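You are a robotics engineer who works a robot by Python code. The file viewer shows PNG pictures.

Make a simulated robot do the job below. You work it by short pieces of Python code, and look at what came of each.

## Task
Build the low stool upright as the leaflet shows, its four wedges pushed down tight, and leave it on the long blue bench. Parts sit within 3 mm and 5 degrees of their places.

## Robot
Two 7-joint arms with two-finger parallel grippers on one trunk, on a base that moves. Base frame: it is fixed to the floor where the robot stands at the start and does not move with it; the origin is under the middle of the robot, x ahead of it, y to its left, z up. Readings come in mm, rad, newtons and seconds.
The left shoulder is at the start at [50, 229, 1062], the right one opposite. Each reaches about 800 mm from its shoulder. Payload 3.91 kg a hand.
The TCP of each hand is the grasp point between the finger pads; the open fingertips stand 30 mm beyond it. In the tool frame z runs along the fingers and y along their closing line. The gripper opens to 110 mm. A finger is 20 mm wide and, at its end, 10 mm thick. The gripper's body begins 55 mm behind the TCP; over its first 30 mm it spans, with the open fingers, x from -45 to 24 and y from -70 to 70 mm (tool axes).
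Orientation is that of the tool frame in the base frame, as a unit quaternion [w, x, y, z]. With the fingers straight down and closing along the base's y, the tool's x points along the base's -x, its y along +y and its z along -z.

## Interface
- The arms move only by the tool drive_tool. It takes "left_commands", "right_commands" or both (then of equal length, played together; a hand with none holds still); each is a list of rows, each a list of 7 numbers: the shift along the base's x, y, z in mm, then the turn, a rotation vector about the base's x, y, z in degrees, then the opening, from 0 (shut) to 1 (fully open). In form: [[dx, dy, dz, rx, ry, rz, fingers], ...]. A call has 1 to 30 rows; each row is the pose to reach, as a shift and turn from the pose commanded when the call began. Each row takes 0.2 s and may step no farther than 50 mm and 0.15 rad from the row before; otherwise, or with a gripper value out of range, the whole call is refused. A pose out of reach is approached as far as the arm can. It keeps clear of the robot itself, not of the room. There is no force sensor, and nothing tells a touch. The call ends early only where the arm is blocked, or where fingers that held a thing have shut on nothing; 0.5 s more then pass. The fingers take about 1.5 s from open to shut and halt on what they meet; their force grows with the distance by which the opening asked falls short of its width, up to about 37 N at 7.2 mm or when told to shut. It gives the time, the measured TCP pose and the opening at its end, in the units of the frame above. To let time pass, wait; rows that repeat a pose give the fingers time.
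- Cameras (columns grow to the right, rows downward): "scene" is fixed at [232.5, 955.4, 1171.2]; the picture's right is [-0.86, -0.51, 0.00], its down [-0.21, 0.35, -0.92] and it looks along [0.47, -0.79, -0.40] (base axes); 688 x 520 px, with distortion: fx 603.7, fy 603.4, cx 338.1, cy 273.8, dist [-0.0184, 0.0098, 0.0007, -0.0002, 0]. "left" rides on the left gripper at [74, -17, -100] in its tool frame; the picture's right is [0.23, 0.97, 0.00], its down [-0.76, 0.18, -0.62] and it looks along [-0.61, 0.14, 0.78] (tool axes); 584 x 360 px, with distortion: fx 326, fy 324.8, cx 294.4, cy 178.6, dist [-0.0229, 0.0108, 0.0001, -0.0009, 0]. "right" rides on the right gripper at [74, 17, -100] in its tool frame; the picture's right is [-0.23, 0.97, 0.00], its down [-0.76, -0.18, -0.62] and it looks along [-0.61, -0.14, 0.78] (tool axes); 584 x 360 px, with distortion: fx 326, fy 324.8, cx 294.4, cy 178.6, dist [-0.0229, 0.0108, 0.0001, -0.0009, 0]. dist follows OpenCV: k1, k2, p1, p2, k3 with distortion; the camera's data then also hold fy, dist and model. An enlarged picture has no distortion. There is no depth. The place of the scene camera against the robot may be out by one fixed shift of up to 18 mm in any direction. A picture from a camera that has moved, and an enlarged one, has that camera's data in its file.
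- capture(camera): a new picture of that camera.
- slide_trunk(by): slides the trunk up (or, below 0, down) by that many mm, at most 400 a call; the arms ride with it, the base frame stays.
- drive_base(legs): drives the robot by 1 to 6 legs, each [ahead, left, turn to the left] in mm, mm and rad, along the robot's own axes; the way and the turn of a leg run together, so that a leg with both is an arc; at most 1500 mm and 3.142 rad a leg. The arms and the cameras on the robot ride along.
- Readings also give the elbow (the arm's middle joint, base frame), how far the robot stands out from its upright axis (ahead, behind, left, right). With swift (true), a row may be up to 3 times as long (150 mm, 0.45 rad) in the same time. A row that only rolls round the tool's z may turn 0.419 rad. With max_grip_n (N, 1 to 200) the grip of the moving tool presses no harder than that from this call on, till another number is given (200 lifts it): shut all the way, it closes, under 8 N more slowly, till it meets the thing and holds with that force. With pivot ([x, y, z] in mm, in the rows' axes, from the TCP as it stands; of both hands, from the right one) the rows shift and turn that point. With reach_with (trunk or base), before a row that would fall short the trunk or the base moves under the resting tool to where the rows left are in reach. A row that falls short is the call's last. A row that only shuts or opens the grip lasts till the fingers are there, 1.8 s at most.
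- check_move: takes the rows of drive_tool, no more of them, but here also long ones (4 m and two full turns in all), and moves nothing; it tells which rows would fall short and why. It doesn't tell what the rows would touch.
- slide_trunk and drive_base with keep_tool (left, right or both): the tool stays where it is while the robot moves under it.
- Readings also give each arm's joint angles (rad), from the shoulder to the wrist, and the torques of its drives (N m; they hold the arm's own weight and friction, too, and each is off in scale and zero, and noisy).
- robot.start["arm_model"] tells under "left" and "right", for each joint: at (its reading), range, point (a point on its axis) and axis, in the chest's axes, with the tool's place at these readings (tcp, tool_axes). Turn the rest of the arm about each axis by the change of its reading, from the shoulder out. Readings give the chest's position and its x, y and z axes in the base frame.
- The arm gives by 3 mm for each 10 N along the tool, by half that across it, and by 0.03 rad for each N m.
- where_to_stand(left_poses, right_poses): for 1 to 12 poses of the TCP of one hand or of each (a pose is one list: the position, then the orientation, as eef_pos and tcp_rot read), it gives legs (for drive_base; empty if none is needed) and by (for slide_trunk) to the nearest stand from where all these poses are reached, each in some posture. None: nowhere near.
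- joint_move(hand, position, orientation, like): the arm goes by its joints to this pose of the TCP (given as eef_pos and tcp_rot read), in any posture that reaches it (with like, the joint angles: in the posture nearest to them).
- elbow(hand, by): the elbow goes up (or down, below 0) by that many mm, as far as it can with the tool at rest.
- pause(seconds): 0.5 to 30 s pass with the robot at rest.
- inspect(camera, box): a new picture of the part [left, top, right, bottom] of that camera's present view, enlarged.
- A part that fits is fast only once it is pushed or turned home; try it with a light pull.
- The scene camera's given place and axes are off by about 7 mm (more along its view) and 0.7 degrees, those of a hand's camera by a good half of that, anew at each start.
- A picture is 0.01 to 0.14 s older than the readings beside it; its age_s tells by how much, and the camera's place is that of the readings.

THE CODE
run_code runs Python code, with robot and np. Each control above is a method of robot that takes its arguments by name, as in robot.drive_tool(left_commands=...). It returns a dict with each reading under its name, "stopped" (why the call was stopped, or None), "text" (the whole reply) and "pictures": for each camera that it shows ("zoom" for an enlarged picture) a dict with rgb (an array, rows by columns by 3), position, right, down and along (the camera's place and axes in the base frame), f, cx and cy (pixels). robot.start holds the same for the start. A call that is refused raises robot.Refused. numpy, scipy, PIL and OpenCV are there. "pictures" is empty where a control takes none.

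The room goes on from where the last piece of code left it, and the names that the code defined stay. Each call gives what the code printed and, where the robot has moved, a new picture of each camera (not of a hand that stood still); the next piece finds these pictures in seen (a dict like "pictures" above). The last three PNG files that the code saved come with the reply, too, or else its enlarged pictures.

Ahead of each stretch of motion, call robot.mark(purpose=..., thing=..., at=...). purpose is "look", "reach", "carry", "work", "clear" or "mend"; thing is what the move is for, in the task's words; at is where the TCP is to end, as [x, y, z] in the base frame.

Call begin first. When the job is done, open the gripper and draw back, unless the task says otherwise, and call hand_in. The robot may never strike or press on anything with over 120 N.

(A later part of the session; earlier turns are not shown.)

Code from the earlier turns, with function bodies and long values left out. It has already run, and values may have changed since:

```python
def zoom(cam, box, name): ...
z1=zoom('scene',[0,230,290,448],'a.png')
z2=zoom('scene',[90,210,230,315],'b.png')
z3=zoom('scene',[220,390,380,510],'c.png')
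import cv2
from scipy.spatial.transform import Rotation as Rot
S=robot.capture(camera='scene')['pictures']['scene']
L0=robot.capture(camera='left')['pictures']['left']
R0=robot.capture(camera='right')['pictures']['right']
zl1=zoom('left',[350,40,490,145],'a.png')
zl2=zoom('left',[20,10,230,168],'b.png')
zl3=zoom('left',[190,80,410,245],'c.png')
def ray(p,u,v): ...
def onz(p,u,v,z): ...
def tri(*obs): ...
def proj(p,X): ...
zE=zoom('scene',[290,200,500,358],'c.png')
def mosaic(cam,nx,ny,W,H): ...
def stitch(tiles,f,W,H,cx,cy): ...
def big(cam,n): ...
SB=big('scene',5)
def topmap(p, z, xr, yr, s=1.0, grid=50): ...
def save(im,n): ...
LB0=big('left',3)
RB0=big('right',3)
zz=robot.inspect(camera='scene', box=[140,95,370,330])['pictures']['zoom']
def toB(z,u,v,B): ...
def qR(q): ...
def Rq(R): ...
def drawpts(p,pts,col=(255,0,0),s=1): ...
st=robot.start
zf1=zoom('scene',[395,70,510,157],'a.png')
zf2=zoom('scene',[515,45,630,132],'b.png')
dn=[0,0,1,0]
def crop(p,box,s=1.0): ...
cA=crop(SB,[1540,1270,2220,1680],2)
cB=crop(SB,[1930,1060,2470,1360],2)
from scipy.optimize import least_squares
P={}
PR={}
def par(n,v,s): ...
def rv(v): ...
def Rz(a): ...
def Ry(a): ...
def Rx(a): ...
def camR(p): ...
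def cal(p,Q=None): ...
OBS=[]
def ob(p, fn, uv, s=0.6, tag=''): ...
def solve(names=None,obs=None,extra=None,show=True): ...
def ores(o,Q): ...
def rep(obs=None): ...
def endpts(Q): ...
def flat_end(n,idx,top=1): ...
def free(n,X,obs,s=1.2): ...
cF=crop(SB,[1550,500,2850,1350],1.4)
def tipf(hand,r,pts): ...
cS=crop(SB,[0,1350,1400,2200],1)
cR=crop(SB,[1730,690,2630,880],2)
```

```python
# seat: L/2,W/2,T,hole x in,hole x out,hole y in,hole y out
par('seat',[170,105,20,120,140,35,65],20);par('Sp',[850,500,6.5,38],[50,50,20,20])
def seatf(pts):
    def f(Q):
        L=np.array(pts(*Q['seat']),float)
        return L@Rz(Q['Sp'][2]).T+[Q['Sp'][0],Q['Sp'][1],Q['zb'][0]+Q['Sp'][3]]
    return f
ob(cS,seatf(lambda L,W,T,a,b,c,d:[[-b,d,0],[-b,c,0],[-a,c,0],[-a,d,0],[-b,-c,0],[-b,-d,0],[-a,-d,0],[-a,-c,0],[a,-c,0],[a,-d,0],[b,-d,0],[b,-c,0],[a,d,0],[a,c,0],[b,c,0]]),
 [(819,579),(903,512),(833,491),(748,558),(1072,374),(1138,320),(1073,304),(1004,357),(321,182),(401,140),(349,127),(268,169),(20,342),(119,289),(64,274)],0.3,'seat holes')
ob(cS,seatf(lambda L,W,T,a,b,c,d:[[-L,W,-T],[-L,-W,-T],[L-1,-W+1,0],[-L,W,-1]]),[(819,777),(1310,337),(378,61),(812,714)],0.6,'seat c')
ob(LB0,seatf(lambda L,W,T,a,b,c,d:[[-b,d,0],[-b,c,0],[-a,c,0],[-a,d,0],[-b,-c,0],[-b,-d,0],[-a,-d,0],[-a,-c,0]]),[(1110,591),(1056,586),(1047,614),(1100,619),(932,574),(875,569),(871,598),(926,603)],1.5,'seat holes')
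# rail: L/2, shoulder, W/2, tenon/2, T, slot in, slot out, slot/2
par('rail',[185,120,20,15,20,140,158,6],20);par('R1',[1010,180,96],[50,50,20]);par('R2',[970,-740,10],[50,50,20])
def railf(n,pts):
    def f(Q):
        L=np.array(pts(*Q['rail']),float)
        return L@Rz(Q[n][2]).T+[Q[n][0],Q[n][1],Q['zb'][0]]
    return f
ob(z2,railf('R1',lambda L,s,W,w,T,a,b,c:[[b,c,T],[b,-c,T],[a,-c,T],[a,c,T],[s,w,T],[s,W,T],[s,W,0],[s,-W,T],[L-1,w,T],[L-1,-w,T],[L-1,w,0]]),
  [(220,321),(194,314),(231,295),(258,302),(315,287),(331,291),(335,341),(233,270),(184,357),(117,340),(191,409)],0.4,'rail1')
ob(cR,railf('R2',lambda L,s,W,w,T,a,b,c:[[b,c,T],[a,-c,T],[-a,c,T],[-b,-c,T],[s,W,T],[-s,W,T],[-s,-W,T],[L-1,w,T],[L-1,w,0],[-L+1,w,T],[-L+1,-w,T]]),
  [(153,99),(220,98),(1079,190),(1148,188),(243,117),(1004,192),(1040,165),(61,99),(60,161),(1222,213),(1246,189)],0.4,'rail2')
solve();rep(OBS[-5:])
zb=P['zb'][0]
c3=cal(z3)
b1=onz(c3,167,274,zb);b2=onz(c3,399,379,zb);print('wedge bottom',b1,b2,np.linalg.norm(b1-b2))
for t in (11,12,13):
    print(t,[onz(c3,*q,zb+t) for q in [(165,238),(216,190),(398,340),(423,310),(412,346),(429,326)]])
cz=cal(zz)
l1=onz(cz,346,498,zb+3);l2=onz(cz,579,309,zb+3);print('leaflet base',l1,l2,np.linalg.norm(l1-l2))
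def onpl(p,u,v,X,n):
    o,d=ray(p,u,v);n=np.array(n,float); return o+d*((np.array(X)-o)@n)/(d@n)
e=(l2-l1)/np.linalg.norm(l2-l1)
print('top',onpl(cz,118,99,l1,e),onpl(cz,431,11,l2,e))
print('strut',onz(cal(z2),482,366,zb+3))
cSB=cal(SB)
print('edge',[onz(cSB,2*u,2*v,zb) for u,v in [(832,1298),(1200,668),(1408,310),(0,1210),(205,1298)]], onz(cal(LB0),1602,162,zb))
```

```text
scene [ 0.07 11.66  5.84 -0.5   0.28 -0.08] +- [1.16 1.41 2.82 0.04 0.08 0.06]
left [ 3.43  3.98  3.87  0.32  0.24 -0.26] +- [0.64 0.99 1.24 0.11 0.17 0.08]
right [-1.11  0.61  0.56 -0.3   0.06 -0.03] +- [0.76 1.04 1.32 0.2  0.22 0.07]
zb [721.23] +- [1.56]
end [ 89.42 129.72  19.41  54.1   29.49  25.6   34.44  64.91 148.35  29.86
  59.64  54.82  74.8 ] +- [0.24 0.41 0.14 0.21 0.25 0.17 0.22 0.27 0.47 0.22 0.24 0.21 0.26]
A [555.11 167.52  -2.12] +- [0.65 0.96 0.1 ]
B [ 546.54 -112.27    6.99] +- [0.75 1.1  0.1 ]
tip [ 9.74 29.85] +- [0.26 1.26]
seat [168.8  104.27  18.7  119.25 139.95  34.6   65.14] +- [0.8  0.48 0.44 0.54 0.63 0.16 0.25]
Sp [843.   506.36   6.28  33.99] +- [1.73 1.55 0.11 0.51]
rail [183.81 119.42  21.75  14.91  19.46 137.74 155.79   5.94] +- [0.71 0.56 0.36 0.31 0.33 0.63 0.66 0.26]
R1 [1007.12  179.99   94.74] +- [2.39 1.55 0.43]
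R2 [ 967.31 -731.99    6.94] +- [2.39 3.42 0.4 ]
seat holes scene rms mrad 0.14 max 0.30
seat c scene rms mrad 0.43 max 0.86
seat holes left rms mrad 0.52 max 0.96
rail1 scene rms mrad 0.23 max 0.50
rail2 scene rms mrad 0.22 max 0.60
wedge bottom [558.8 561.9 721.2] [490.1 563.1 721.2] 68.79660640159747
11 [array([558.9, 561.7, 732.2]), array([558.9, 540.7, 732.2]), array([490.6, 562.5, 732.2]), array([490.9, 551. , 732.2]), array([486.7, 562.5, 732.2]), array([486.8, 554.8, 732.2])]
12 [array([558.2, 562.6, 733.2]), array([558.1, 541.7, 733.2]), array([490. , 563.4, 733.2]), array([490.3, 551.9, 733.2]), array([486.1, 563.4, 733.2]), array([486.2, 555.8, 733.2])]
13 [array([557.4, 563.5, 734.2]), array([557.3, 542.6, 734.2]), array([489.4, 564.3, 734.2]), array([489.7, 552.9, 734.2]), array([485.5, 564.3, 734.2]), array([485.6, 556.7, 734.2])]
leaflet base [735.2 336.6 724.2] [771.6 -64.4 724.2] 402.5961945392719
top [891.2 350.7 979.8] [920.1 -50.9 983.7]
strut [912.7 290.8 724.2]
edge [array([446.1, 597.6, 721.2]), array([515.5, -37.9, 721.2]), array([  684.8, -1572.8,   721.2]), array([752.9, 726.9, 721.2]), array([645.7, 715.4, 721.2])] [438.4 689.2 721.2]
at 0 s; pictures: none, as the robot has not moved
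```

```python
BA=6.25;RB=Rz(BA)
def b2w(X,Y,z=0): return RB@np.array([X,Y,0.])+[0,0,P['zb'][0]+z]
def w2b(p): return RB.T@(np.array(p,float)-[0,0,P['zb'][0]])
cL=cal(LB0);cRr=cal(RB0)
o,d1=ray(cRr,0,410);o,d2=ray(cRr,1070,2);n=np.cross(d1,d2)
print('shelf corner',w2b(onpl(cSB,1356*2,568*2,o,n)),w2b(onpl(cSB,1062*2,1298*2,o,n)))
print('left wall floor',onz(cL,1520,135,0),onz(cL,1590,5,0))
print('knee',onpl(cSB,1575*2,1110*2,[0,80,0],[0,1,0]),onpl(cSB,1533*2,1290*2,[0,80,0],[0,1,0]))
print('frame blocks',[w2b(onz(cal(cF),u,v,zb)) for u,v in [(1340,884),(1124,853),(640,786),(449,760)]],'frame',w2b(onz(cal(cF),900,808,zb)))
f0=onz(cal(cF),900,808,zb);print('frame top',w2b(onpl(cal(cF),1303,780,f0,RB[:,1])))
print('dark strip',[w2b(onz(cal(cF),u,v,zb+20)) for u,v in [(380,1062),(315,1053),(653,801)]])
print('white strip',w2b(P['_h1']),w2b(P['_h2']))
print('leaflet',w2b(l1),w2b(l2),w2b([891.2,350.7,979.8]),w2b([920.1,-50.9,983.7]))
for X in (1080,1100,1120,1140): print('sill',X,[w2b(onpl(cSB,2*u,2*v,b2w(X,0),RB[:,0])) for u,v in[(0,782),(0,715),(924,328),(924,310)]])
print('bench back',w2b(onz(cal(cF),500,195,zb)))
for k in('A','B','Sp','R1','R2'):print(k,w2b([P[k][0],P[k][1],zb]),P[k][2]-BA)
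zh=zoom('left',[275,155,372,215],'a.png')
zh=zoom('left',[460,0,584,120],'b.png')
zh=zoom('scene',[573,390,688,520],'c.png')
```

```text
shelf corner [ 472.5 -891.3 -180. ] [ 511.6  160.9 -369.5]
left wall floor [ 533.  1135.5    0. ] [ 399.6 1124.8    0. ]
knee [216.9  80.  532.5] [214.8  80.  383.6]
frame blocks [array([ 513.1, -331.2,    0. ]), array([ 579.6, -332. ,    0. ]), array([ 737.8, -331.4,    0. ]), array([ 803.9, -330.7,    0. ])] frame [ 654.8 -345.1    0. ]
frame top [ 529.8 -345.1   26.8]
dark strip [array([708.3, -29.8,  20. ]), array([726.1, -28.5,  20. ]), array([ 711.1, -261.8,   20. ])]
white strip [672.6 430.   19.4] [629.1 223.8  19.5]
leaflet [767.5 254.5   3. ] [ 760. -148.    3.] [924.1 251.6 258.6] [ 909.1 -150.8  262.5]
sill 1080 [array([1080. ,  428.5,   33.6]), array([1080. ,  418.7,   71.4]), array([ 1080. , -1004. ,    36.4]), array([ 1080. , -1002.4,    60.8])]
sill 1100 [array([1100. ,  415.2,   22.8]), array([1100. ,  405.2,   61.5]), array([ 1100. , -1055.8,    25.7]), array([ 1100. , -1054.1,    50.7])]
sill 1120 [array([1120. ,  401.9,   11.9]), array([1120. ,  391.6,   51.7]), array([ 1120. , -1107.6,    14.9]), array([ 1120. , -1105.9,    40.6])]
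sill 1140 [array([1140. ,  388.6,    1.1]), array([1140. ,  378. ,   41.9]), array([ 1140. , -1159.4,     4.2]), array([ 1140. , -1157.6,    30.5])]
bench back [ 1130.7 -1259.      0. ]
A [570.1 106.1   0. ] -8.367803447118373
B [ 531.1 -171.1    0. ] 0.742809337741372
Sp [893.1 411.6   0. ] 0.0344377243227294
R1 [1020.7   69.3    0. ] 88.48832331010195
R2 [ 881.9 -832.9    0. ] 0.6928275428859898
at 0 s; pictures: a.png, b.png, c.png
```

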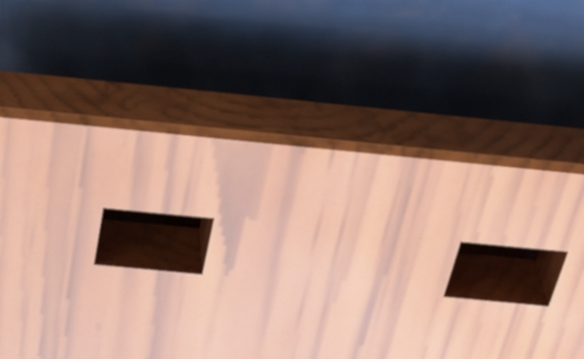

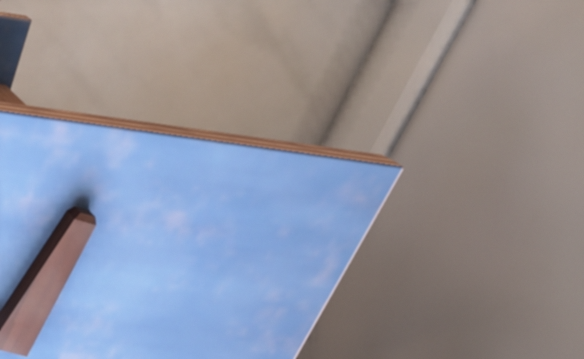

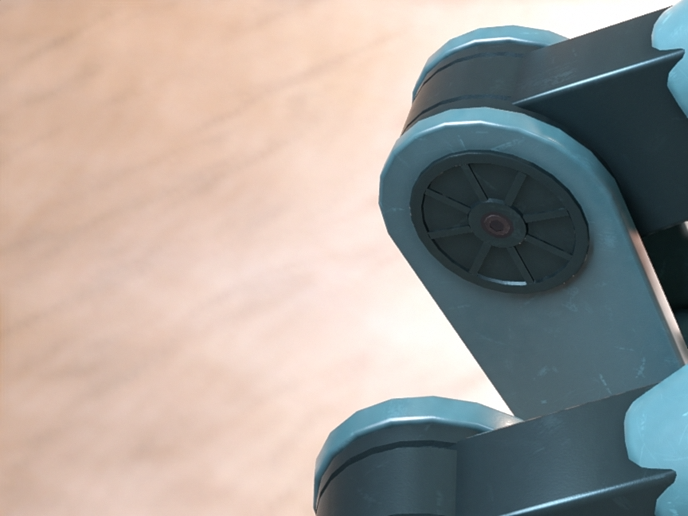

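```python
from scipy.spatial.transform import Slerp
from scipy.ndimage import uniform_filter1d
AM=robot.start['arm_model'];ST=dict(robot.start)
def upd(r):
    for k,v in r.items():
        if k not in('pictures',): ST[k]=v
    if r.get('stopped'): print('STOPPED:',r['stopped'])
    return r
def pose(h): return np.array(ST[h+'_eef_pos'],float),qR(ST[h+'_tcp_rot'])
def fk(h,q):
    m=AM[h];R=np.eye(3);t=np.zeros(3);pts=[];axs=[]
    for i in range(7):
        a=np.array(m['axis'][i]);a=a/np.linalg.norm(a);p=np.array(m['point'][i])
        pts.append(R@p+t);axs.append(R@a)
        Ri=Rot.from_rotvec(a*(q[i]-m['at'][i])).as_matrix()
        t=R@(p-Ri@p)+t;R=R@Ri
    return R@np.array(m['tcp'])+t,R@np.array(m['tool_axes']).T,np.array(pts),np.array(axs)
def chest(X,Y,head,z=1062.4):
    c=b2w(X,Y);c[2]=z;return c,Rz(head+BA)
def chestnow(): return np.array(ST['chest position'],float),Rz(np.degrees(ST['robot x, y, heading'][2]))
def ik(h,q,p,R,ch,it=40,g=0.05):
    c,Rc=ch;p=Rc.T@(p-c);R=Rc.T@R;q=np.array(q,float);rg=np.array(AM[h]['range']);mid=rg.mean(1);hw=(rg[:,1]-rg[:,0])/2
    for k in range(it):
        t,Rt,pts,axs=fk(h,q);e=np.r_[(p-t)/300,Rot.from_matrix(R@Rt.T).as_rotvec()]
        if k>3 and np.linalg.norm(e)<1e-4:break
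        J=np.vstack([np.cross(axs,t-pts).T/300,axs.T]);Ji=J.T@np.linalg.inv(J@J.T+1e-3*np.eye(6))
        dq=Ji@e
        if k<4:dq+=(np.eye(7)-np.linalg.pinv(J)@J)*g@(-((q-mid)/hw)**5)
        q=np.clip(q+np.clip(dq,-.3,.3),rg[:,0]+.02,rg[:,1]-.02)
    return q,np.linalg.norm(e),pts@Rc.T+c
def tool(z,x):
    z=np.array(z,float);z/=np.linalg.norm(z);x=np.array(x,float);x=x-z*(x@z);x/=np.linalg.norm(x)
    return np.stack([x,np.cross(z,x),z],1)
def plan(start,wps,blend=1.5,n=None):
    # wps: (pos,R,opening mm,step mm)
    W=[start]+[w[:3] for w in wps];T=[0]
    for a,b,w in zip(W,W[1:],wps):
        stp=w[3] if len(w)>3 else 42
        T.append(T[-1]+max(np.linalg.norm(b[0]-a[0])/stp,Rot.from_matrix(b[1]@a[1].T).magnitude()/(0.135*min(1,stp/25)),abs(b[2]-a[2])/18,0.5))
    T=np.array(T);ts=np.arange(-blend,T[-1]+blend+.05,.05);tc=np.clip(ts,0,T[-1])
    p=np.stack([np.interp(tc,T,[w[0][i] for w in W]) for i in range(3)],1);g=np.interp(tc,T,[w[2] for w in W])
    q=Slerp(T,Rot.from_matrix([w[1] for w in W]))(tc).as_quat()
    for i in range(1,len(q)):
        if q[i]@q[i-1]<0:q[i]*=-1
    k=int(blend/.05)|1
    p=uniform_filter1d(p,k,axis=0,mode='nearest');q=uniform_filter1d(q,k,axis=0,mode='nearest')
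    n=n or int(np.ceil(T[-1]+blend));ix=np.clip(np.searchsorted(ts,np.linspace(-blend/2,T[-1]+blend/2+.05,n+1)[1:]),0,len(ts)-1)
    return [(p[i],Rot.from_quat(q[i]).as_matrix(),g[i]) for i in ix]
GR={'left':110.,'right':110.};CMD={}
def cmd(h): return CMD.get(h) or pose(h)
def rows_of(seg,p0,R0): return [[*map(float,p-p0),*map(float,np.degrees(Rot.from_matrix(R@R0.T).as_rotvec())),float(np.clip(g/110,0,1))] for p,R,g in seg]
def go(left=None,right=None,blend=1.5,check=False,**kw):
    H={h:w for h,w in(('left',left),('right',right)) if w}
    n=max(len(plan((*cmd(h),GR[h]),w,blend)) for h,w in H.items())
    pl={h:plan((*cmd(h),GR[h]),w,blend,n) for h,w in H.items()}
    if check:
        ix=np.unique(np.linspace(0,n-1,min(n,30)).round().astype(int))
        return robot.check_move(**{h+'_commands':rows_of([pl[h][i] for i in ix],*cmd(h)) for h in H})['text']
    for i in range(0,n,30):
        r=upd(robot.drive_tool(**{h+'_commands':rows_of(pl[h][i:i+30],*cmd(h)) for h in H},**kw))
        for h in H:
            e=pl[h][i:i+30][-1];CMD[h]=(e[0],e[1]);GR[h]=e[2]
        if r['stopped']:
            for h in H: CMD.pop(h)
            print(r['text']);raise RuntimeError('stopped')
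    return r
def grip(h,w,**kw):
    r=upd(robot.drive_tool(**{h+'_commands':[[0,0,0,0,0,0,w/110]]},**kw));GR[h]=w;print(h,'width',ST[h+'_grip_width']);return r
def basenow():
    x,y,a=ST['robot x, y, heading'];b=w2b([x,y,0]);return b[0],b[1],np.degrees(a)-BA
def leg(fr,to):
    d=Rz(-fr[2])[:2,:2]@np.array([to[0]-fr[0],to[1]-fr[1]]);th=np.radians(to[2]-fr[2])
    if abs(th)>1e-4:
        V=np.array([[np.sin(th),np.cos(th)-1],[1-np.cos(th),np.sin(th)]])/th;d=np.linalg.solve(V,d)
    return [float(d[0]),float(d[1]),float(th)]
def drive(*tos,**kw):
    fr=basenow();legs=[]
    for t in tos:legs.append(leg(fr,t));fr=t
    r=upd(robot.drive_base(legs=legs,**kw));CMD.clear();print('base',np.array(basenow()));return r
def show(h):
    p,R=pose(h);print(h,'tcp_b',w2b(p),'w',ST[h+'_grip_width'],'q',np.array2string(np.array(ST[h+'_joint angles']),precision=2),'elbow_b',w2b(ST[h+'_elbow']),'chest z',ST['chest position'][2])
    if h in CMD: print('   err',RB.T@(p-CMD[h][0]),np.array2string(RB.T@np.degrees(Rot.from_matrix(R@CMD[h][1].T).as_rotvec()),precision=2))
def sim(h,q,ch,wps,start=None):
    if start is None:
        t,R,_,_=fk(h,q);start=(ch[1]@t+ch[0],ch[1]@R,110)
    for w in wps:
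        em=0
        for p,R,g in plan(start,[w]): q,e,pts=ik(h,q,p,R,ch);em=max(em,e)
        start=w[:3];print(w2b(p),'err %.3f'%em,np.array2string(q,precision=2),'elbow',w2b(pts[3]),'wrist',w2b(pts[5]))
    return q
# end frame: x=height dir, y=width dir, z=normal (towards the hand); origin foot centre on the face away from the hand
def Ngrasp(tilt):
    R=tool([0,np.sin(np.radians(tilt)),-np.cos(np.radians(tilt))],[0,-1,0])
    tip=np.array([(P['end'][1]+P['end'][5])/2,0,2.5+10*abs(np.sin(np.radians(tilt)))])
    return tip-30*R[:,2],R
def mul(A,B): return A[0]+A[1]@B[0],A[1]@B[1]
def inv(A): return -A[1].T@A[0],A[1].T
def flatT(n): return np.array([P[n][0],P[n][1],P['zb'][0]]),Rz(P[n][2])
RUP=RB@np.array([[0,0,1],[1,0,0],[0,1,0]]).T
Z=np.array([0,0,1.]);XB=RB[:,0];YB=RB[:,1]
G=Ngrasp(15);g0=mul(flatT('B'),G);g1=mul((b2w(612,-290),RUP),G)
for stand in [(170,-100,0),(190,-100,-30),(190,-50,-60)]:
    print(stand)
    q=sim('left',ST['left_joint angles'],chest(*stand),[(g0[0]+100*Z,g0[1],110),(*g0,110),(g0[0]+100*Z,g0[1],110),(g1[0]+40*Z,g1[1],110),(*g1,110)])
Rr1=Rz(P['R1'][2]-90)@tool([0,-np.sin(np.radians(48)),-np.cos(np.radians(48))],[0,-1,0])
pr1=b2w(1023,160,10)-30*Rr1[:,2]
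print(robot.where_to_stand(left_poses=[list(map(float,pr1))+Rq(Rr1),list(map(float,pr1+290*Z))+Rq(Rr1)])['text'])
q2=sim('left',q,chest(215,300,-70,980),[(b2w(750,330,200),Rr1,70),(pr1-100*Rr1[:,2],Rr1,70),(pr1,Rr1,70),(pr1+290*Z,Rr1,70)])
```

```text
(170, -100, 0)
[ 608.8 -177.9  134.1] err 1.005 [-1.13  2.55  1.2   1.65  1.83 -1.4   2.98] elbow [464.8 287.5 448.2] wrist [651.   53.5 416.6]
[ 608.8 -177.9   34.1] err 1.131 [-1.13  2.55  1.06  1.69  1.7  -1.23  2.98] elbow [465.2 288.5 445.5] wrist [649.2  62.8 370.4]
[ 608.8 -177.9  134.1] err 1.108 [-1.13  2.55  1.2   1.65  1.83 -1.4   2.98] elbow [464.8 287.5 448.2] wrist [651.   53.5 416.6]
[ 604.2 -255.9  117.7] err 1.656 [-1.13  2.55  1.17  2.14 -0.75 -0.76  2.98] elbow [464.9 287.8 447.5] wrist [523.6   6.  360.4]
[ 604.2 -255.9   77.7] err 1.766 [-1.13  2.55  1.08  2.12 -0.82 -0.84  2.98] elbow [465.2 288.4 445.9] wrist [532.   15.5 338.6]
(190, -100, -30)
[ 608.8 -177.9  134.1] err 0.250 [-1.05  2.55  0.86  1.88  1.97 -1.24  2.98] elbow [633.8  94.7 460.5] wrist [ 651.3 -173.5  325.6]
[ 608.8 -177.9   34.1] err 0.377 [-1.13  2.55  0.75  1.84  1.79 -1.06  2.98] elbow [641.6  91.5 440.2] wrist [ 669.5 -156.3  272.2]
[ 608.8 -177.9  134.1] err 0.344 [-1.05  2.55  0.86  1.88  1.97 -1.24  2.98] elbow [633.8  94.7 460.5] wrist [ 651.3 -173.5  325.6]
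[ 604.2 -255.9  117.7] err 1.349 [-1.13  2.41  0.72  2.33 -0.94 -1.27  2.98] elbow [639.7 132.2 429.4] wrist [549.6 -95.1 254.4]
[ 604.2 -255.9   77.7] err 1.475 [-1.13  2.51  0.64  2.28 -0.97 -1.43  2.98] elbow [642.  103.2 436.1] wrist [ 554.3 -103.3  235.9]
(190, -50, -60)
[ 608.8 -177.9  134.1] err 0.246 [-0.56  2.55  0.05  2.2   2.36 -0.75  2.98] elbow [639.6 -24.3 549.1] wrist [ 629.1 -204.2  308.4]
[ 608.8 -177.9   34.1] err 0.344 [-0.91  2.55 -0.04  2.12  2.43 -0.37  2.98] elbow [671.4 -76.7 483.7] wrist [ 644.8 -172.   199.7]
[ 608.8 -177.9  134.1] err 0.323 [-0.56  2.55  0.05  2.2   2.36 -0.75  2.98] elbow [639.6 -24.3 549.1] wrist [ 629.1 -204.2  308.4]
[ 604.2 -255.9  117.7] err 1.427 [-1.13  2.41  0.01  2.34  2.16  1.76  0.99] elbow [701.4 -63.2 421. ] wrist [ 571.4 -100.6  152.4]
[ 604.2 -255.9   77.7] err 0.596 [-1.13  2.52  0.    2.27  2.18  1.92  1.03] elbow [687.7 -93.9 430.3] wrist [ 583.6 -121.7  149.5]
legs: None
by: None
[750. 330. 200.] err 0.344 [-0.99  2.55 -1.82  2.07  1.27  1.99  2.98] elbow [695.3 205.5 397.2] wrist [749.5 489.8 315.6]
[1025.5  256.6   97. ] err 1.228 [-1.13  2.09 -1.13  0.73  1.55  1.62  2.98] elbow [752.6 305.6 309.7] wrist [1027.1  396.5  227.2]
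[1023.6  182.3   30.1] err 1.234 [-1.13  2.17 -0.82  0.82  1.45  1.34  2.98] elbow [747.8 277.1 315.9] wrist [1018.5  311.3  189.6]
[1023.6  182.3  320.1] err 1.768 [-0.79  2.23 -1.47  0.37  1.57  1.79  2.98] elbow [732.2 302.9 379.2] wrist [1024.5  323.4  446.6]
at 0 s; pictures: scene
```

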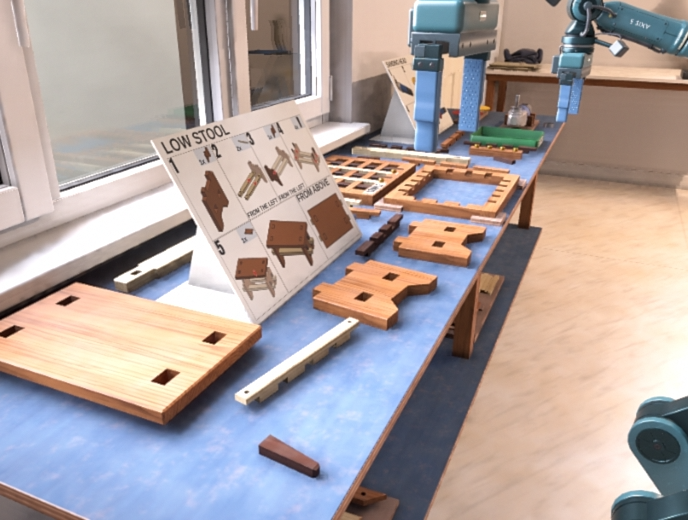

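```python
def un(v): v=np.array(v,float); return v/np.linalg.norm(v)
def rot(a,t):
    K=np.array([[0,-a[2],a[1]],[a[2],0,-a[0]],[-a[1],a[0],0]]);return np.eye(3)+np.sin(t)*K+(1-np.cos(t))*K@K
def cr(a,b): return np.array([a[1]*b[2]-a[2]*b[1],a[2]*b[0]-a[0]*b[2],a[0]*b[1]-a[1]*b[0]])
def sp1(a,u,v): return np.arctan2(a@cr(u,v),u@v-(a@u)*(a@v))
def dec(R,a1,a2,a3):
    v=R@a3;c=a1@a2;al=(c*(a2@a3)-a1@v)/(c*c-1);be=(c*(a1@v)-a2@a3)/(c*c-1);x=cr(a1,a2)
    g=np.sqrt(max(0,(1-al*al-be*be-2*al*be*c)/(x@x)));out=[]
    for s in(1,-1):
        z=al*a1+be*a2+s*g*x;t2=sp1(a2,a3,z);t1=sp1(a1,z,v);t3=sp1(a3,a2,(rot(a1,t1)@rot(a2,t2)).T@R@a2);out.append([t1,t2,t3])
    return out
wrap=lambda a:(a+np.pi)%(2*np.pi)-np.pi
def allik(h,p,R,ch,sw):
    # sw: swivel deg, 0 = elbow outward level, +90 = elbow up
    m=AM[h];A=[un(a) for a in m['axis']];pt=np.array(m['point']);at=np.array(m['at']);rg=np.array(m['range'])
    c,Rc=ch;p=Rc.T@(p-c);R=Rc.T@R;Sx=pt[1];W=p-190*R[:,2];d=np.linalg.norm(W-Sx)
    if '_t' not in m:
        m['_t']=np.linspace(rg[3,0],rg[3,1]+.3,200)-at[3];m['_d']=np.array([np.linalg.norm(pt[3]+rot(A[3],t)@(pt[5]-pt[3])-Sx) for t in m['_t']])
    k=m['_d'].argmax()
    if d>m['_d'][k]:return []
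    t4=np.interp(-d,-m['_d'][k:],m['_t'][k:]);R4=rot(A[3],t4);w0=un(pt[3]+R4@(pt[5]-pt[3])-Sx);e0=pt[3]-Sx;n0=un(e0-w0*(e0@w0))
    w=un(W-Sx);up=un(Z-w*w[2]);out=cr(up,w)*(1 if h=='left' else -1);res=[]
    for s in np.atleast_1d(sw):
        n=np.cos(np.radians(s))*out+np.sin(np.radians(s))*up
        R1=np.stack([w,n,cr(w,n)],1)@np.stack([w0,n0,cr(w0,n0)]);R2=(R1@R4).T@R@np.array(m['tool_axes'])
        for a in dec(R1,*A[:3]):
            for b in dec(R2,*A[4:]):
                q=wrap(at+np.r_[a,t4,b]);mg=np.minimum(q-rg[:,0],rg[:,1]-q)
                res.append((s,q,mg.min(),Rc@(Sx+R1@e0)+c))
    return res
def lst(h,p,R,ch,sws=(-60,-30,0,30,60,90),tag=''):
    print(tag,w2b(p),'d',round(np.linalg.norm(p-190*R[:,2]-ch[0]-ch[1]@AM[h]['point'][1])))
    for s,q,mg,e in allik(h,p,R,ch,sws):
        if mg>0: print('   sw',s,np.array2string(q,precision=2),'m %.2f'%mg,w2b(e).round())
lst('left',*pose('left'),chestnow(),tag='start');print(AM['left']['_d'].max())
ch=chest(170,-150,0)
lst('left',*g0,ch,tag='pick B');lst('left',*g1,ch,tag='stand B')
FL=np.diag([-1.,-1,1])
lst('left',g0[0],g0[1]@FL,ch,tag='pick B flip');lst('left',g1[0],g1[1]@FL,ch,tag='stand B flip')
lst('left',pr1,Rr1,chest(215,300,-70,980),tag='R1')
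lst('left',pr1+290*Z,Rr1,chest(215,300,-70,980),tag='R1 up')
for Y in (160,100,60,0):
  for X in (1023,1000,980):
    p=b2w(X,Y,10)-30*Rr1[:,2];print(X,Y,robot.where_to_stand(left_poses=[list(map(float,p))+Rq(Rr1)])['text'].replace('\n',' '))
```

```text
start [483.8 313.7 338.8] d 460
   sw 0 [ 2.2   1.05 -1.84  1.57  1.88 -1.86  0.52] m 0.15 [241. 466. 438.]
   sw 0 [ 2.2   1.05 -1.84  1.57 -1.26  1.86 -2.62] m 0.15 [241. 466. 438.]
   sw 0 [-0.94  2.09  1.31  1.57  1.88 -1.86  0.52] m 0.15 [241. 466. 438.]
   sw 0 [-0.94  2.09  1.31  1.57 -1.26  1.86 -2.62] m 0.15 [241. 466. 438.]
   sw 30 [-0.45  2.32  0.53  1.57  2.23 -1.53  0.34] m 0.25 [207. 431. 530.]
   sw 30 [-0.45  2.32  0.53  1.57 -0.91  1.53 -2.8 ] m 0.21 [207. 431. 530.]
611.3428440879803
pick B [ 608.8 -177.9   34.1] d 510
   sw -30 [ 1.07 -0.03 -1.3   1.3   0.92 -1.92  2.79] m 0.08 [493.  50. 196.]
   sw -30 [ 1.07 -0.03 -1.3   1.3  -2.22  1.92 -0.35] m 0.08 [493.  50. 196.]
   sw 0 [ 1.37 -0.01 -1.72  1.3   1.36 -1.63  2.93] m 0.07 [523.  55. 278.]
   sw 0 [ 1.37 -0.01 -1.72  1.3  -1.78  1.63 -0.21] m 0.37 [523.  55. 278.]
   sw 30 [ 1.67 -0.12 -2.13  1.3   1.78 -1.32  2.93] m 0.07 [525.  24. 360.]
   sw 30 [ 1.67 -0.12 -2.13  1.3  -1.36  1.32 -0.21] m 0.28 [525.  24. 360.]
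   sw 60 [ 1.9  -0.33 -2.5   1.3   2.26 -1.03  2.78] m 0.07 [499. -33. 419.]
   sw 60 [ 1.9  -0.33 -2.5   1.3  -0.89  1.03 -0.36] m 0.07 [499. -33. 419.]
stand B [ 604.2 -255.9   77.7] d 452
   sw -60 [ 0.36  0.24 -0.81  1.61  1.79 -0.52  0.24] m 0.64 [340. 137.  61.]
   sw -60 [ 0.36  0.24 -0.81  1.61 -1.36  0.52 -2.9 ] m 0.10 [340. 137.  61.]
   sw -30 [ 0.7   0.42 -1.3   1.61  2.83 -0.22 -0.48] m 0.03 [411. 188. 122.]
   sw -30 [ 0.7   0.42 -1.3   1.61 -0.31  0.22  2.66] m 0.34 [411. 188. 122.]
   sw 0 [ 1.1   0.42 -1.84  1.61 -1.96 -0.41 -1.66] m 0.73 [477. 188. 206.]
   sw 0 [ 1.1   0.42 -1.84  1.61  1.18  0.41  1.49] m 0.73 [477. 188. 206.]
   sw 30 [ 1.44  0.24 -2.32  1.61 -1.51 -0.79 -1.76] m 0.24 [520. 139. 289.]
   sw 30 [ 1.44  0.24 -2.32  1.61  1.63  0.79  1.38] m 0.24 [520. 139. 289.]
pick B flip [ 608.8 -177.9   34.1] d 510
   sw -30 [ 1.07 -0.03 -1.3   1.3   0.92 -1.92 -0.35] m 0.08 [493.  50. 196.]
   sw -30 [ 1.07 -0.03 -1.3   1.3  -2.22  1.92  2.79] m 0.08 [493.  50. 196.]
   sw 0 [ 1.37 -0.01 -1.72  1.3   1.36 -1.63 -0.21] m 0.37 [523.  55. 278.]
   sw 0 [ 1.37 -0.01 -1.72  1.3  -1.78  1.63  2.93] m 0.07 [523.  55. 278.]
   sw 30 [ 1.67 -0.12 -2.13  1.3   1.78 -1.32 -0.21] m 0.28 [525.  24. 360.]
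   sw 30 [ 1.67 -0.12 -2.13  1.3  -1.36  1.32  2.93] m 0.07 [525.  24. 360.]
   sw 60 [ 1.9  -0.33 -2.5   1.3   2.26 -1.03 -0.36] m 0.07 [499. -33. 419.]
   sw 60 [ 1.9  -0.33 -2.5   1.3  -0.89  1.03  2.78] m 0.07 [499. -33. 419.]
stand B flip [ 604.2 -255.9   77.7] d 452
   sw -60 [ 0.36  0.24 -0.81  1.61  1.79 -0.52 -2.9 ] m 0.10 [340. 137.  61.]
   sw -60 [ 0.36  0.24 -0.81  1.61 -1.36  0.52  0.24] m 0.64 [340. 137.  61.]
   sw -30 [ 0.7   0.42 -1.3   1.61  2.83 -0.22  2.66] m 0.03 [411. 188. 122.]
   sw -30 [ 0.7   0.42 -1.3   1.61 -0.31  0.22 -0.48] m 0.82 [411. 188. 122.]
   sw 0 [ 1.1   0.42 -1.84  1.61 -1.96 -0.41  1.49] m 0.73 [477. 188. 206.]
   sw 0 [ 1.1   0.42 -1.84  1.61  1.18  0.41 -1.66] m 0.73 [477. 188. 206.]
   sw 30 [ 1.44  0.24 -2.32  1.61 -1.51 -0.79  1.38] m 0.24 [520. 139. 289.]
   sw 30 [ 1.44  0.24 -2.32  1.61  1.63  0.79 -1.76] m 0.24 [520. 139. 289.]
R1 [1023.6  182.3   30.1] d 589
   sw -60 [ 0.35  1.08  0.6   0.67  1.34 -1.54  1.77] m 0.47 [731. 369. 137.]
   sw -60 [ 0.35  1.08  0.6   0.67 -1.8   1.54 -1.37] m 0.47 [731. 369. 137.]
   sw -30 [ 0.17  1.24  0.26  0.67  1.84 -1.36  1.77] m 0.64 [736. 398. 167.]
   sw -30 [ 0.17  1.24  0.26  0.67 -1.3   1.36 -1.38] m 0.64 [736. 398. 167.]
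   sw 0 [ 0.16  1.4  -0.22  0.67  2.36 -1.21  1.67] m 0.50 [743. 409. 207.]
   sw 0 [ 0.16  1.4  -0.22  0.67 -0.78  1.21 -1.47] m 0.64 [743. 409. 207.]
   sw 30 [ 1.53  1.49 -2.08  0.67 -0.22  1.13 -1.63] m 0.48 [750. 398. 248.]
   sw 60 [-1.04  1.8  -0.    0.67 -2.79 -1.14  1.32] m 0.07 [755. 368. 277.]
   sw 60 [-1.04  1.8  -0.    0.67  0.35  1.14 -1.83] m 0.11 [755. 368. 277.]
   sw 90 [-1.15  1.97 -0.39  0.67 -2.24 -1.24  1.16] m 0.00 [757. 327. 288.]
   sw 90 [-1.15  1.97 -0.39  0.67  0.9   1.24 -1.98] m 0.00 [757. 327. 288.]
R1 up [1023.6  182.3  320.1] d 610
   sw -60 [ 2.18  1.22 -1.08  0.27  1.42 -1.81  1.94] m 0.20 [748. 338. 337.]
   sw -60 [ 2.18  1.22 -1.08  0.27 -1.72  1.81 -1.2 ] m 0.20 [748. 338. 337.]
   sw -60 [-0.96  1.93  2.06  0.27  1.42 -1.81  1.94] m 0.19 [748. 338. 337.]
   sw -60 [-0.96  1.93  2.06  0.27 -1.72  1.81 -1.2 ] m 0.19 [748. 338. 337.]
   sw -30 [ 2.37  1.22 -1.79  0.27  1.94 -1.74  1.93] m 0.23 [745. 345. 345.]
   sw -30 [ 2.37  1.22 -1.79  0.27 -1.2   1.74 -1.21] m 0.23 [745. 345. 345.]
   sw -30 [-0.77  1.92  1.36  0.27  1.94 -1.74  1.93] m 0.23 [745. 345. 345.]
   sw -30 [-0.77  1.92  1.36  0.27 -1.2   1.74 -1.21] m 0.23 [745. 345. 345.]
   sw 0 [ 2.54  1.19 -2.46  0.27  2.45 -1.68  1.89] m 0.11 [742. 348. 355.]
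   sw 0 [ 2.54  1.19 -2.46  0.27 -0.69  1.68 -1.25] m 0.11 [742. 348. 355.]
   sw 0 [-0.61  1.95  0.68  0.27  2.45 -1.68  1.89] m 0.23 [742. 348. 355.]
   sw 0 [-0.61  1.95  0.68  0.27 -0.69  1.68 -1.25] m 0.23 [742. 348. 355.]
   sw 30 [-0.54  2.02  0.1   0.27 -0.18  1.65 -1.32] m 0.23 [739. 345. 364.]
   sw 60 [-0.56  2.08 -0.4   0.27 -2.81 -1.66  1.75] m 0.05 [737. 338. 372.]
   sw 60 [-0.56  2.08 -0.4   0.27  0.33  1.66 -1.39] m 0.23 [737. 338. 372.]
   sw 90 [ 2.5   1.    2.29  0.27 -2.3  -1.7   1.7 ] m 0.23 [736. 327. 374.]
   sw 90 [ 2.5   1.    2.29  0.27  0.85  1.7  -1.45] m 0.23 [736. 327. 374.]
   sw 90 [-0.64  2.14 -0.85  0.27 -2.3  -1.7   1.7 ] m 0.23 [736. 327. 374.]
   sw 90 [-0.64  2.14 -0.85  0.27  0.85  1.7  -1.45] m 0.23 [736. 327. 374.]
1023 160 legs: None by: None
1000 160 legs: None by: None
980 160 legs: None by: None
1023 100 legs: None by: None
1000 100 legs: None by: None
980 100 legs: None by: None
1023 60 legs: None by: None
1000 60 legs: None by: None
980 60 legs: [[225.0, 0.0, 0.0], [0.0, 0.0, -1.047]] by: -200.0
1023 0 legs: None by: None
1000 0 legs: [[225.0, 0.0, 0.0], [0.0, 0.0, -1.047]] by: -200.0
980 0 legs: [[225.0, 0.0, 0.0], [0.0, 0.0, -1.047]] by: -200.0
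at 0 s; pictures: scene
```

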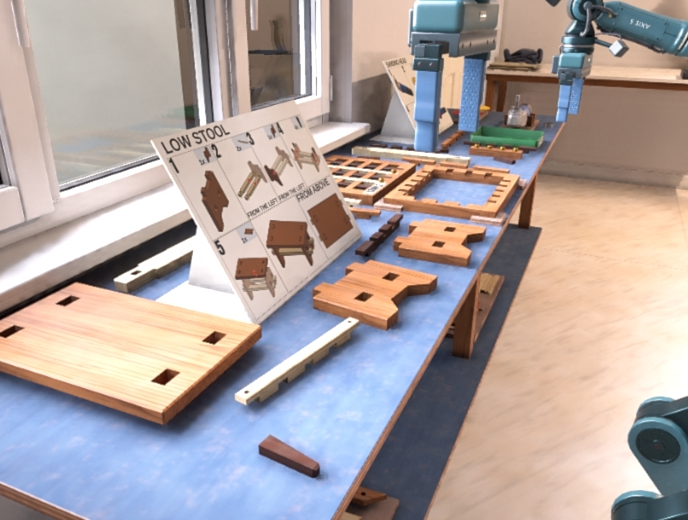

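```python
X,e=tri((cSB,1172*2,897*2),(cRr,835,165));print(w2b(X),X,e)
zs=X[2]
print('shelf',w2b(onz(cRr,0,410,zs)),w2b(onz(cRr,1070,2,zs)),w2b(onz(cSB,1356*2,568*2,zs)),w2b(onz(cL,1220,12,zs)),w2b(onz(cL,1195,78,zs)))
import re
for Y in (-900,-700,-500,-300,-100,50,150,250,350,450,550):
    out=[]
    for X in (1080,1050,1020,990,960,930,900,870):
        r=robot.where_to_stand(left_poses=[list(map(float,b2w(X,Y,35)))+dn])
        if r['legs'] is not None:
            l=np.array(r['legs']).sum(0);print(Y,X,r['legs'],r['by'],w2b([l[0],l[1],0])[:2]);break
```

```text
[ 595.6 -578.7 -495. ] [ 655.  -510.4  226.2] [1.5, 1.5]
shelf [  546.1 -1452.2  -495. ] [ 542.  -364.9 -495. ] [  542.6 -1818.5  -495. ] [ 543.5  614.4 -495. ] [ 596.9  610.1 -495. ]
-900 990 [[300.0, -825.0, 0.0], [0.0, 0.0, -1.047]] -100.0 [ 208.4 -852.8]
-700 1020 [[300.0, -675.0, 0.0], [0.0, 0.0, -1.047]] -100.0 [ 224.7 -703.6]
-500 990 [[300.0, -675.0, 0.0], [0.0, 0.0, -1.047]] -100.0 [ 224.7 -703.6]
-300 990 [[225.0, -225.0, 0.0], [0.0, 0.0, -1.047]] -100.0 [ 199.2 -248.2]
-100 1020 [[225.0, -75.0, 0.0], [0.0, 0.0, -1.047]] -100.0 [215.5 -99. ]
50 1020 [[225.0, 0.0, 0.0], [0.0, 0.0, -1.047]] -100.0 [223.7 -24.5]
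150 990 [[225.0, 0.0, 0.0], [0.0, 0.0, -1.047]] -100.0 [223.7 -24.5]
250 960 [[225.0, 0.0, 0.0], [0.0, 0.0, -0.524]] -100.0 [223.7 -24.5]
350 930 [[225.0, 0.0, 0.0], [0.0, 0.0, -0.524]] -100.0 [223.7 -24.5]
450 870 [[225.0, 0.0, 0.0], [0.0, 0.0, -0.524]] -100.0 [223.7 -24.5]
at 0 s; pictures: scene
```

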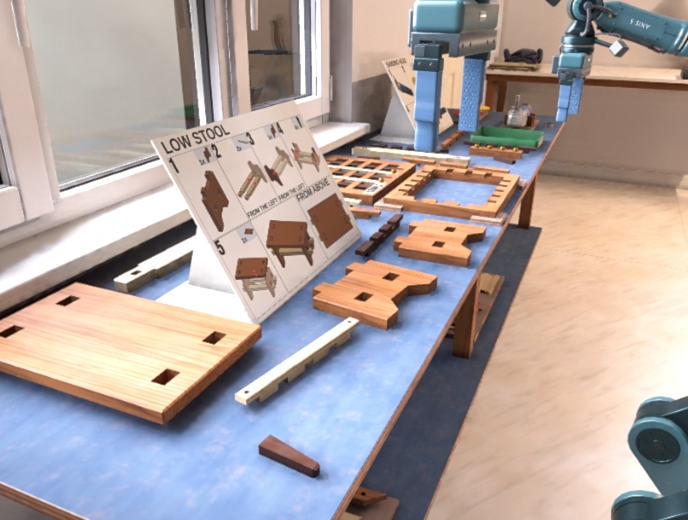

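```python
for h in('left','right'):
  for pos in ([600,700,800],[600,800,800],[600,900,800],[400,900,800],[200,900,800],[200,1100,800],[0,1000,800],[0,1200,800],[-400,900,800],[-400,1200,800],[700,600,800],[800,600,800],[700,300,800],[900,200,800],[1000,100,760],[1000,200,760],[1000,300,760],[-900,0,800],[-1200,0,800]):
    r=robot.where_to_stand(**{h+'_poses':[pos+dn]});print(h,pos,r['legs'],r['by'])
```

```text
left [600, 700, 800] [[225.0, 0.0, 0.0], [0.0, 0.0, -0.262]] 0.0
left [600, 800, 800] None None
left [600, 900, 800] None None
left [400, 900, 800] None None
left [200, 900, 800] None None
left [200, 1100, 800] None None
left [0, 1000, 800] None None
left [0, 1200, 800] None None
left [-400, 900, 800] [[-450.0, 225.0, 0.0]] 0.0
left [-400, 1200, 800] None None
left [700, 600, 800] [[225.0, 0.0, 0.0], [0.0, 0.0, -0.262]] 0.0
left [800, 600, 800] None None
left [700, 300, 800] [[225.0, 0.0, 0.0]] 0.0
left [900, 200, 800] [[225.0, 0.0, 0.0], [0.0, 0.0, -1.047]] 0.0
left [1000, 100, 760] [[225.0, 0.0, 0.0], [0.0, 0.0, -1.047]] -100.0
left [1000, 200, 760] [[225.0, 0.0, 0.0], [0.0, 0.0, -1.047]] -100.0
left [1000, 300, 760] None None
left [-900, 0, 800] [[-525.0, 0.0, 0.0]] 0.0
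left [-1200, 0, 800] [[-825.0, 0.0, 0.0]] 0.0
right [600, 700, 800] None None
right [600, 800, 800] None None
right [600, 900, 800] None None
right [400, 900, 800] None None
right [200, 900, 800] None None
right [200, 1100, 800] None None
right [0, 1000, 800] None None
right [0, 1200, 800] None None
right [-400, 900, 800] None None
right [-400, 1200, 800] None None
right [700, 600, 800] None None
right [800, 600, 800] None None
right [700, 300, 800] [[225.0, 0.0, 0.0], [0.0, 0.0, 1.047]] 0.0
right [900, 200, 800] [[225.0, 0.0, 0.0], [0.0, 0.0, 1.571]] 0.0
right [1000, 100, 760] [[225.0, 0.0, 0.0], [0.0, 0.0, 1.571]] -100.0
right [1000, 200, 760] [[225.0, 0.0, 0.0], [0.0, 0.0, 1.571]] -100.0
right [1000, 300, 760] None None
right [-900, 0, 800] [[-525.0, 0.0, 0.0]] 0.0
right [-1200, 0, 800] [[-825.0, 0.0, 0.0]] 0.0
at 0 s; pictures: scene
```

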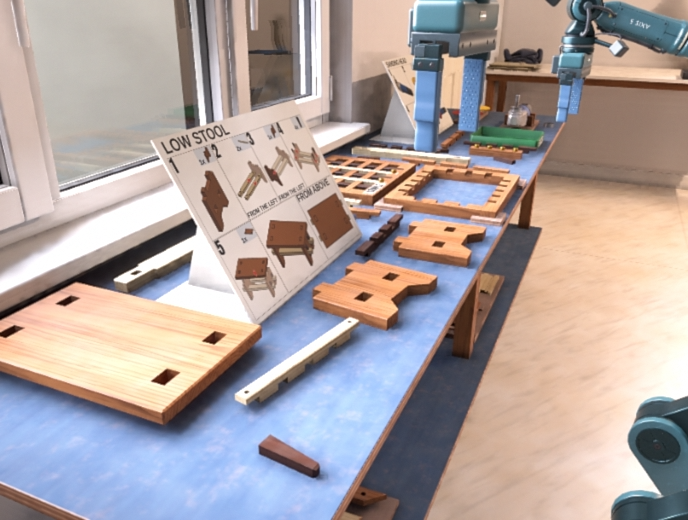

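```python
S1=(150,-300,-10);ch=chest(*S1)
lst('left',*g0,ch,(-45,-30,-15,0),tag='pick B');lst('left',*g1,ch,(-75,-60,-45,-30,-15,0),tag='stand B')
pre=mul(chestnow(),mul(inv(ch),(g0[0]+220*Z,g0[1])))
lst('left',*pre,chestnow(),(-30,-15,0,15),tag='pre')
```

```text
pick B [ 608.8 -177.9   34.1] d 416
   sw -30 [ 0.84  0.58 -1.01  1.78  0.89 -2.    2.69] m 0.00 [470.  35. 170.]
   sw -30 [ 0.84  0.58 -1.01  1.78 -2.26  2.   -0.46] m 0.00 [470.  35. 170.]
   sw -15 [ 1.07  0.66 -1.32  1.78  1.09 -1.83  2.81] m 0.18 [493.  50. 222.]
   sw -15 [ 1.07  0.66 -1.32  1.78 -2.05  1.83 -0.33] m 0.18 [493.  50. 222.]
   sw 0 [ 1.32  0.68 -1.65  1.78  1.26 -1.64  2.89] m 0.12 [512.  51. 277.]
   sw 0 [ 1.32  0.68 -1.65  1.78 -1.88  1.64 -0.25] m 0.37 [512.  51. 277.]
stand B [ 604.2 -255.9   77.7] d 412
   sw -75 [-0.03  0.2   0.04  1.8   1.68 -1.14  0.22] m 0.60 [261. -24.  37.]
   sw -75 [-0.03  0.2   0.04  1.8  -1.46  1.14 -2.92] m 0.08 [261. -24.  37.]
   sw -60 [-0.02  0.4  -0.13  1.8   1.87 -0.94  0.17] m 0.72 [274.  31.  54.]
   sw -60 [-0.02  0.4  -0.13  1.8  -1.28  0.94 -2.97] m 0.03 [274.  31.  54.]
   sw -45 [ 0.03  0.6  -0.32  1.8   2.1  -0.75  0.06] m 0.72 [295.  79.  82.]
   sw -30 [ 0.14  0.78 -0.56  1.8   2.43 -0.59 -0.15] m 0.43 [324. 115. 118.]
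   sw -30 [ 0.14  0.78 -0.56  1.8  -0.71  0.59  2.99] m 0.01 [324. 115. 118.]
   sw -15 [ 0.34  0.93 -0.88  1.8  -0.24  0.49  2.63] m 0.37 [358. 139. 160.]
   sw 0 [ 0.66  1.03 -1.31  1.8  -2.83 -0.5  -0.95] m 0.03 [395. 148. 205.]
   sw 0 [ 0.66  1.03 -1.31  1.8   0.31  0.5   2.19] m 0.72 [395. 148. 205.]
pre [449.3 153.9 254.1] d 409
   sw 0 [ 1.77  0.69 -1.51  1.81  1.69 -1.97  2.87] m 0.04 [338. 379. 391.]
   sw 0 [ 1.77  0.69 -1.51  1.81 -1.45  1.97 -0.27] m 0.04 [338. 379. 391.]
   sw 15 [ 2.03  0.67 -1.84  1.81  1.84 -1.76  2.83] m 0.17 [322. 375. 448.]
   sw 15 [ 2.03  0.67 -1.84  1.81 -1.3   1.76 -0.31] m 0.25 [322. 375. 448.]
   sw 15 [-1.12  2.47  1.3   1.81  1.84 -1.76  2.83] m 0.04 [322. 375. 448.]
   sw 15 [-1.12  2.47  1.3   1.81 -1.3   1.76 -0.31] m 0.04 [322. 375. 448.]
at 0 s; pictures: none, as the robot has not moved
```

```python
def seqposes(keys,stp=3):
    out=[keys[0]]
    for a,b in zip(keys,keys[1:]):
        n=int(np.ceil(max(np.linalg.norm(b[0]-a[0])/80,Rot.from_matrix(b[1]@a[1].T).magnitude()/0.25,1)))
        sl=Slerp([0,1],Rot.from_matrix([a[1],b[1]]))
        out+=[(a[0]+(b[0]-a[0])*t,sl(t).as_matrix()) for t in np.linspace(0,1,n+1)[1:]]
    return out
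def dp(h,keys,ch,sg,sws=np.arange(-75,61,7.5),minz=90):
    prev=None
    for p,R in seqposes(keys):
        N=[(s,q,min(m,abs(q[5])*.7)) for s,q,m,e in allik(h,p,R,ch,sws) if q[5]*sg>0 and m>0 and (w2b(e)[2]>minz or w2b(e)[0]<420)]
        if prev is None: cur=[(m,[(s,q)]) for s,q,m in N]
        else:
            cur=[]
            for s,q,m in N:
                c=[(min(m,v),pa) for v,pa in prev if abs(pa[-1][1]-q).max()<0.7 and abs(pa[-1][0]-s)<=15]
                if c:
                    v,pa=max(c,key=lambda x:x[0]);cur.append((v,pa+[(s,q)]))
        if not cur:return -1,None
        prev=cur
    return max(prev,key=lambda x:x[0])
def dps(h,keys,ch,sg,tag=''):
    v,pa=dp(h,keys,ch,sg);f=lambda x:'%d %s'%(x[0],np.array2string(x[1],precision=1))
    print(tag,'sg',sg,'m %.2f'%v,*( (f(pa[0]),'->',f(pa[-1])) if pa else ()))
for stand in [(150,-300,-10),(40,-380,0),(150,-600,0),(100,-450,-30),(50,-200,0)]:
    for nm,F in(('non',np.eye(3)),('flip',FL)):
        for sg in(1,-1):
            dps('left',[(g0[0]+120*Z,g0[1]@F),(g0[0],g0[1]@F),(g0[0]+80*Z,g0[1]@F),(g1[0]+30*Z,g1[1]@F),(g1[0],g1[1]@F)],chest(*stand),sg,str(stand)+nm)
```

```text
(150, -300, -10)non sg 1 m 0.08 15 [ 1.8  0.7 -1.9  1.9 -1.5  1.6 -0.2] -> -75 [-0.   0.2  0.   1.8 -1.5  1.1 -2.9]
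(150, -300, -10)non sg -1 m 0.11 0 [ 1.6  0.7 -1.6  1.9  1.5 -1.8  2.9] -> -75 [-0.   0.2  0.   1.8  1.7 -1.1  0.2]
(150, -300, -10)flip sg 1 m 0.11 0 [ 1.6  0.7 -1.6  1.9 -1.6  1.8  2.9] -> -75 [-0.   0.2  0.   1.8 -1.5  1.1  0.2]
(150, -300, -10)flip sg -1 m 0.08 15 [ 1.8  0.7 -1.9  1.9  1.7 -1.6 -0.2] -> -75 [-0.   0.2  0.   1.8  1.7 -1.1 -2.9]
(40, -380, 0)non sg 1 m -1.00
(40, -380, 0)non sg -1 m 0.49 22 [ 1.8  0.4 -2.   1.2  1.7 -1.5  2.3] -> -75 [ 0.5  0.2 -0.1  1.1  1.8 -1.3  0. ]
(40, -380, 0)flip sg 1 m 0.49 22 [ 1.8  0.4 -2.   1.2 -1.4  1.5  2.3] -> -75 [ 0.5  0.2 -0.1  1.1 -1.4  1.3  0. ]
(40, -380, 0)flip sg -1 m -1.00
(150, -600, 0)non sg 1 m -1.00
(150, -600, 0)non sg -1 m 0.42 15 [ 2.   1.1 -2.1  1.7  1.5 -1.5  2.1] -> -37 [ 0.2  0.8 -0.1  1.2  2.3 -1.6 -0.1]
(150, -600, 0)flip sg 1 m 0.42 15 [ 2.   1.1 -2.1  1.7 -1.6  1.5  2.1] -> -37 [ 0.2  0.8 -0.1  1.2 -0.8  1.6 -0.1]
(150, -600, 0)flip sg -1 m -1.00
(100, -450, -30)non sg 1 m 0.04 22 [ 0.1  1.9 -0.4  2.  -1.5  1.4 -0.6] -> -75 [-0.1  0.2  1.   1.6 -1.3  1.7 -3. ]
(100, -450, -30)non sg -1 m 0.18 22 [ 0.1  1.9 -0.4  2.   1.6 -1.4  2.5] -> -75 [-0.1  0.2  1.   1.6  1.8 -1.7  0.2]
(100, -450, -30)flip sg 1 m 0.18 22 [ 0.1  1.9 -0.4  2.  -1.5  1.4  2.5] -> -75 [-0.1  0.2  1.   1.6 -1.3  1.7  0.2]
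(100, -450, -30)flip sg -1 m 0.04 22 [ 0.1  1.9 -0.4  2.   1.6 -1.4 -0.6] -> -75 [-0.1  0.2  1.   1.6  1.8 -1.7 -3. ]
(50, -200, 0)non sg 1 m -1.00
(50, -200, 0)non sg -1 m 0.31 15 [ 1.7 -0.1 -1.8  0.9  1.6 -1.7  2.5] -> -75 [ 0.5  0.  -0.4  1.1  1.8 -0.9  0.1]
(50, -200, 0)flip sg 1 m 0.31 15 [ 1.7 -0.1 -1.8  0.9 -1.5  1.7  2.5] -> -75 [ 0.5  0.  -0.4  1.1 -1.4  0.9  0.1]
(50, -200, 0)flip sg -1 m -1.00
at 0 s; pictures: none, as the robot has not moved
```

```python
def fl(p): return [round(float(x),1) for x in p]
def mark(pu,th,at): robot.mark(purpose=pu,thing=th,at=fl(at))
S1=(60,-400,0);ch=chest(*S1)
pre=mul(chestnow(),mul(inv(ch),(g0[0]+200*Z-70*YB,g0[1])))
c=[x for x in allik('left',*pre,chestnow(),[15]) if x[2]>0 and x[1][5]<0 and x[1][0]>0][0];print(c)
mark('reach','first end of the stool',g0[0])
r=upd(robot.joint_move(hand='left',position=fl(pre[0]),orientation=Rq(pre[1]),like=[float(x) for x in c[1]]));CMD.clear()
print(r['text'])
```

```text
(np.int64(15), array([ 1.9,  0.3, -1.8,  1.2,  1.7, -1.7,  2.4]), np.float64(0.2694183126178349), array([ 336.1,  317.6, 1142.5]))
time: 5.3
left_eef_pos: [548.6, 154.3, 955.7]
left_tcp_rot: [-0.092, 0.706, -0.696, -0.092]
left_grip_width: 110.0
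left_joint angles: [1.822, 0.363, -1.738, 1.241, 1.648, -1.773, 2.426]
left_joint torques: [17.86, 0.41, 5.92, -1.64, -0.22, -0.22, 0.06]
left_elbow: [339.7, 318.1, 1133.5]
right_eef_pos: [471.2, -424.7, 966.3]
right_tcp_rot: [0.0, 0.0, 1.0, 0.0]
right_grip_width: 109.8
right_joint angles: [1.587, 1.148, -1.292, 1.497, -1.587, 1.864, -2.793]
right_joint torques: [12.14, -0.41, 2.66, -0.57, 0.06, 0.11, -0.05]
right_elbow: [196.3, -504.9, 1068.9]
trunk travel left (down, up): [-282.0, 221.0]
robot x, y, heading: [0.5, -0.2, 0.003]
stands out: [619.0, 295.0, 388.0, 565.0]
chest position: [-0.2, 0.5, 1062.0]
chest axes: [[1.0, 0.0, 0.0], [0.0, 1.0, 0.0001], [0.0, -0.0001, 1.0]]
at 5 s; pictures: scene, left
```

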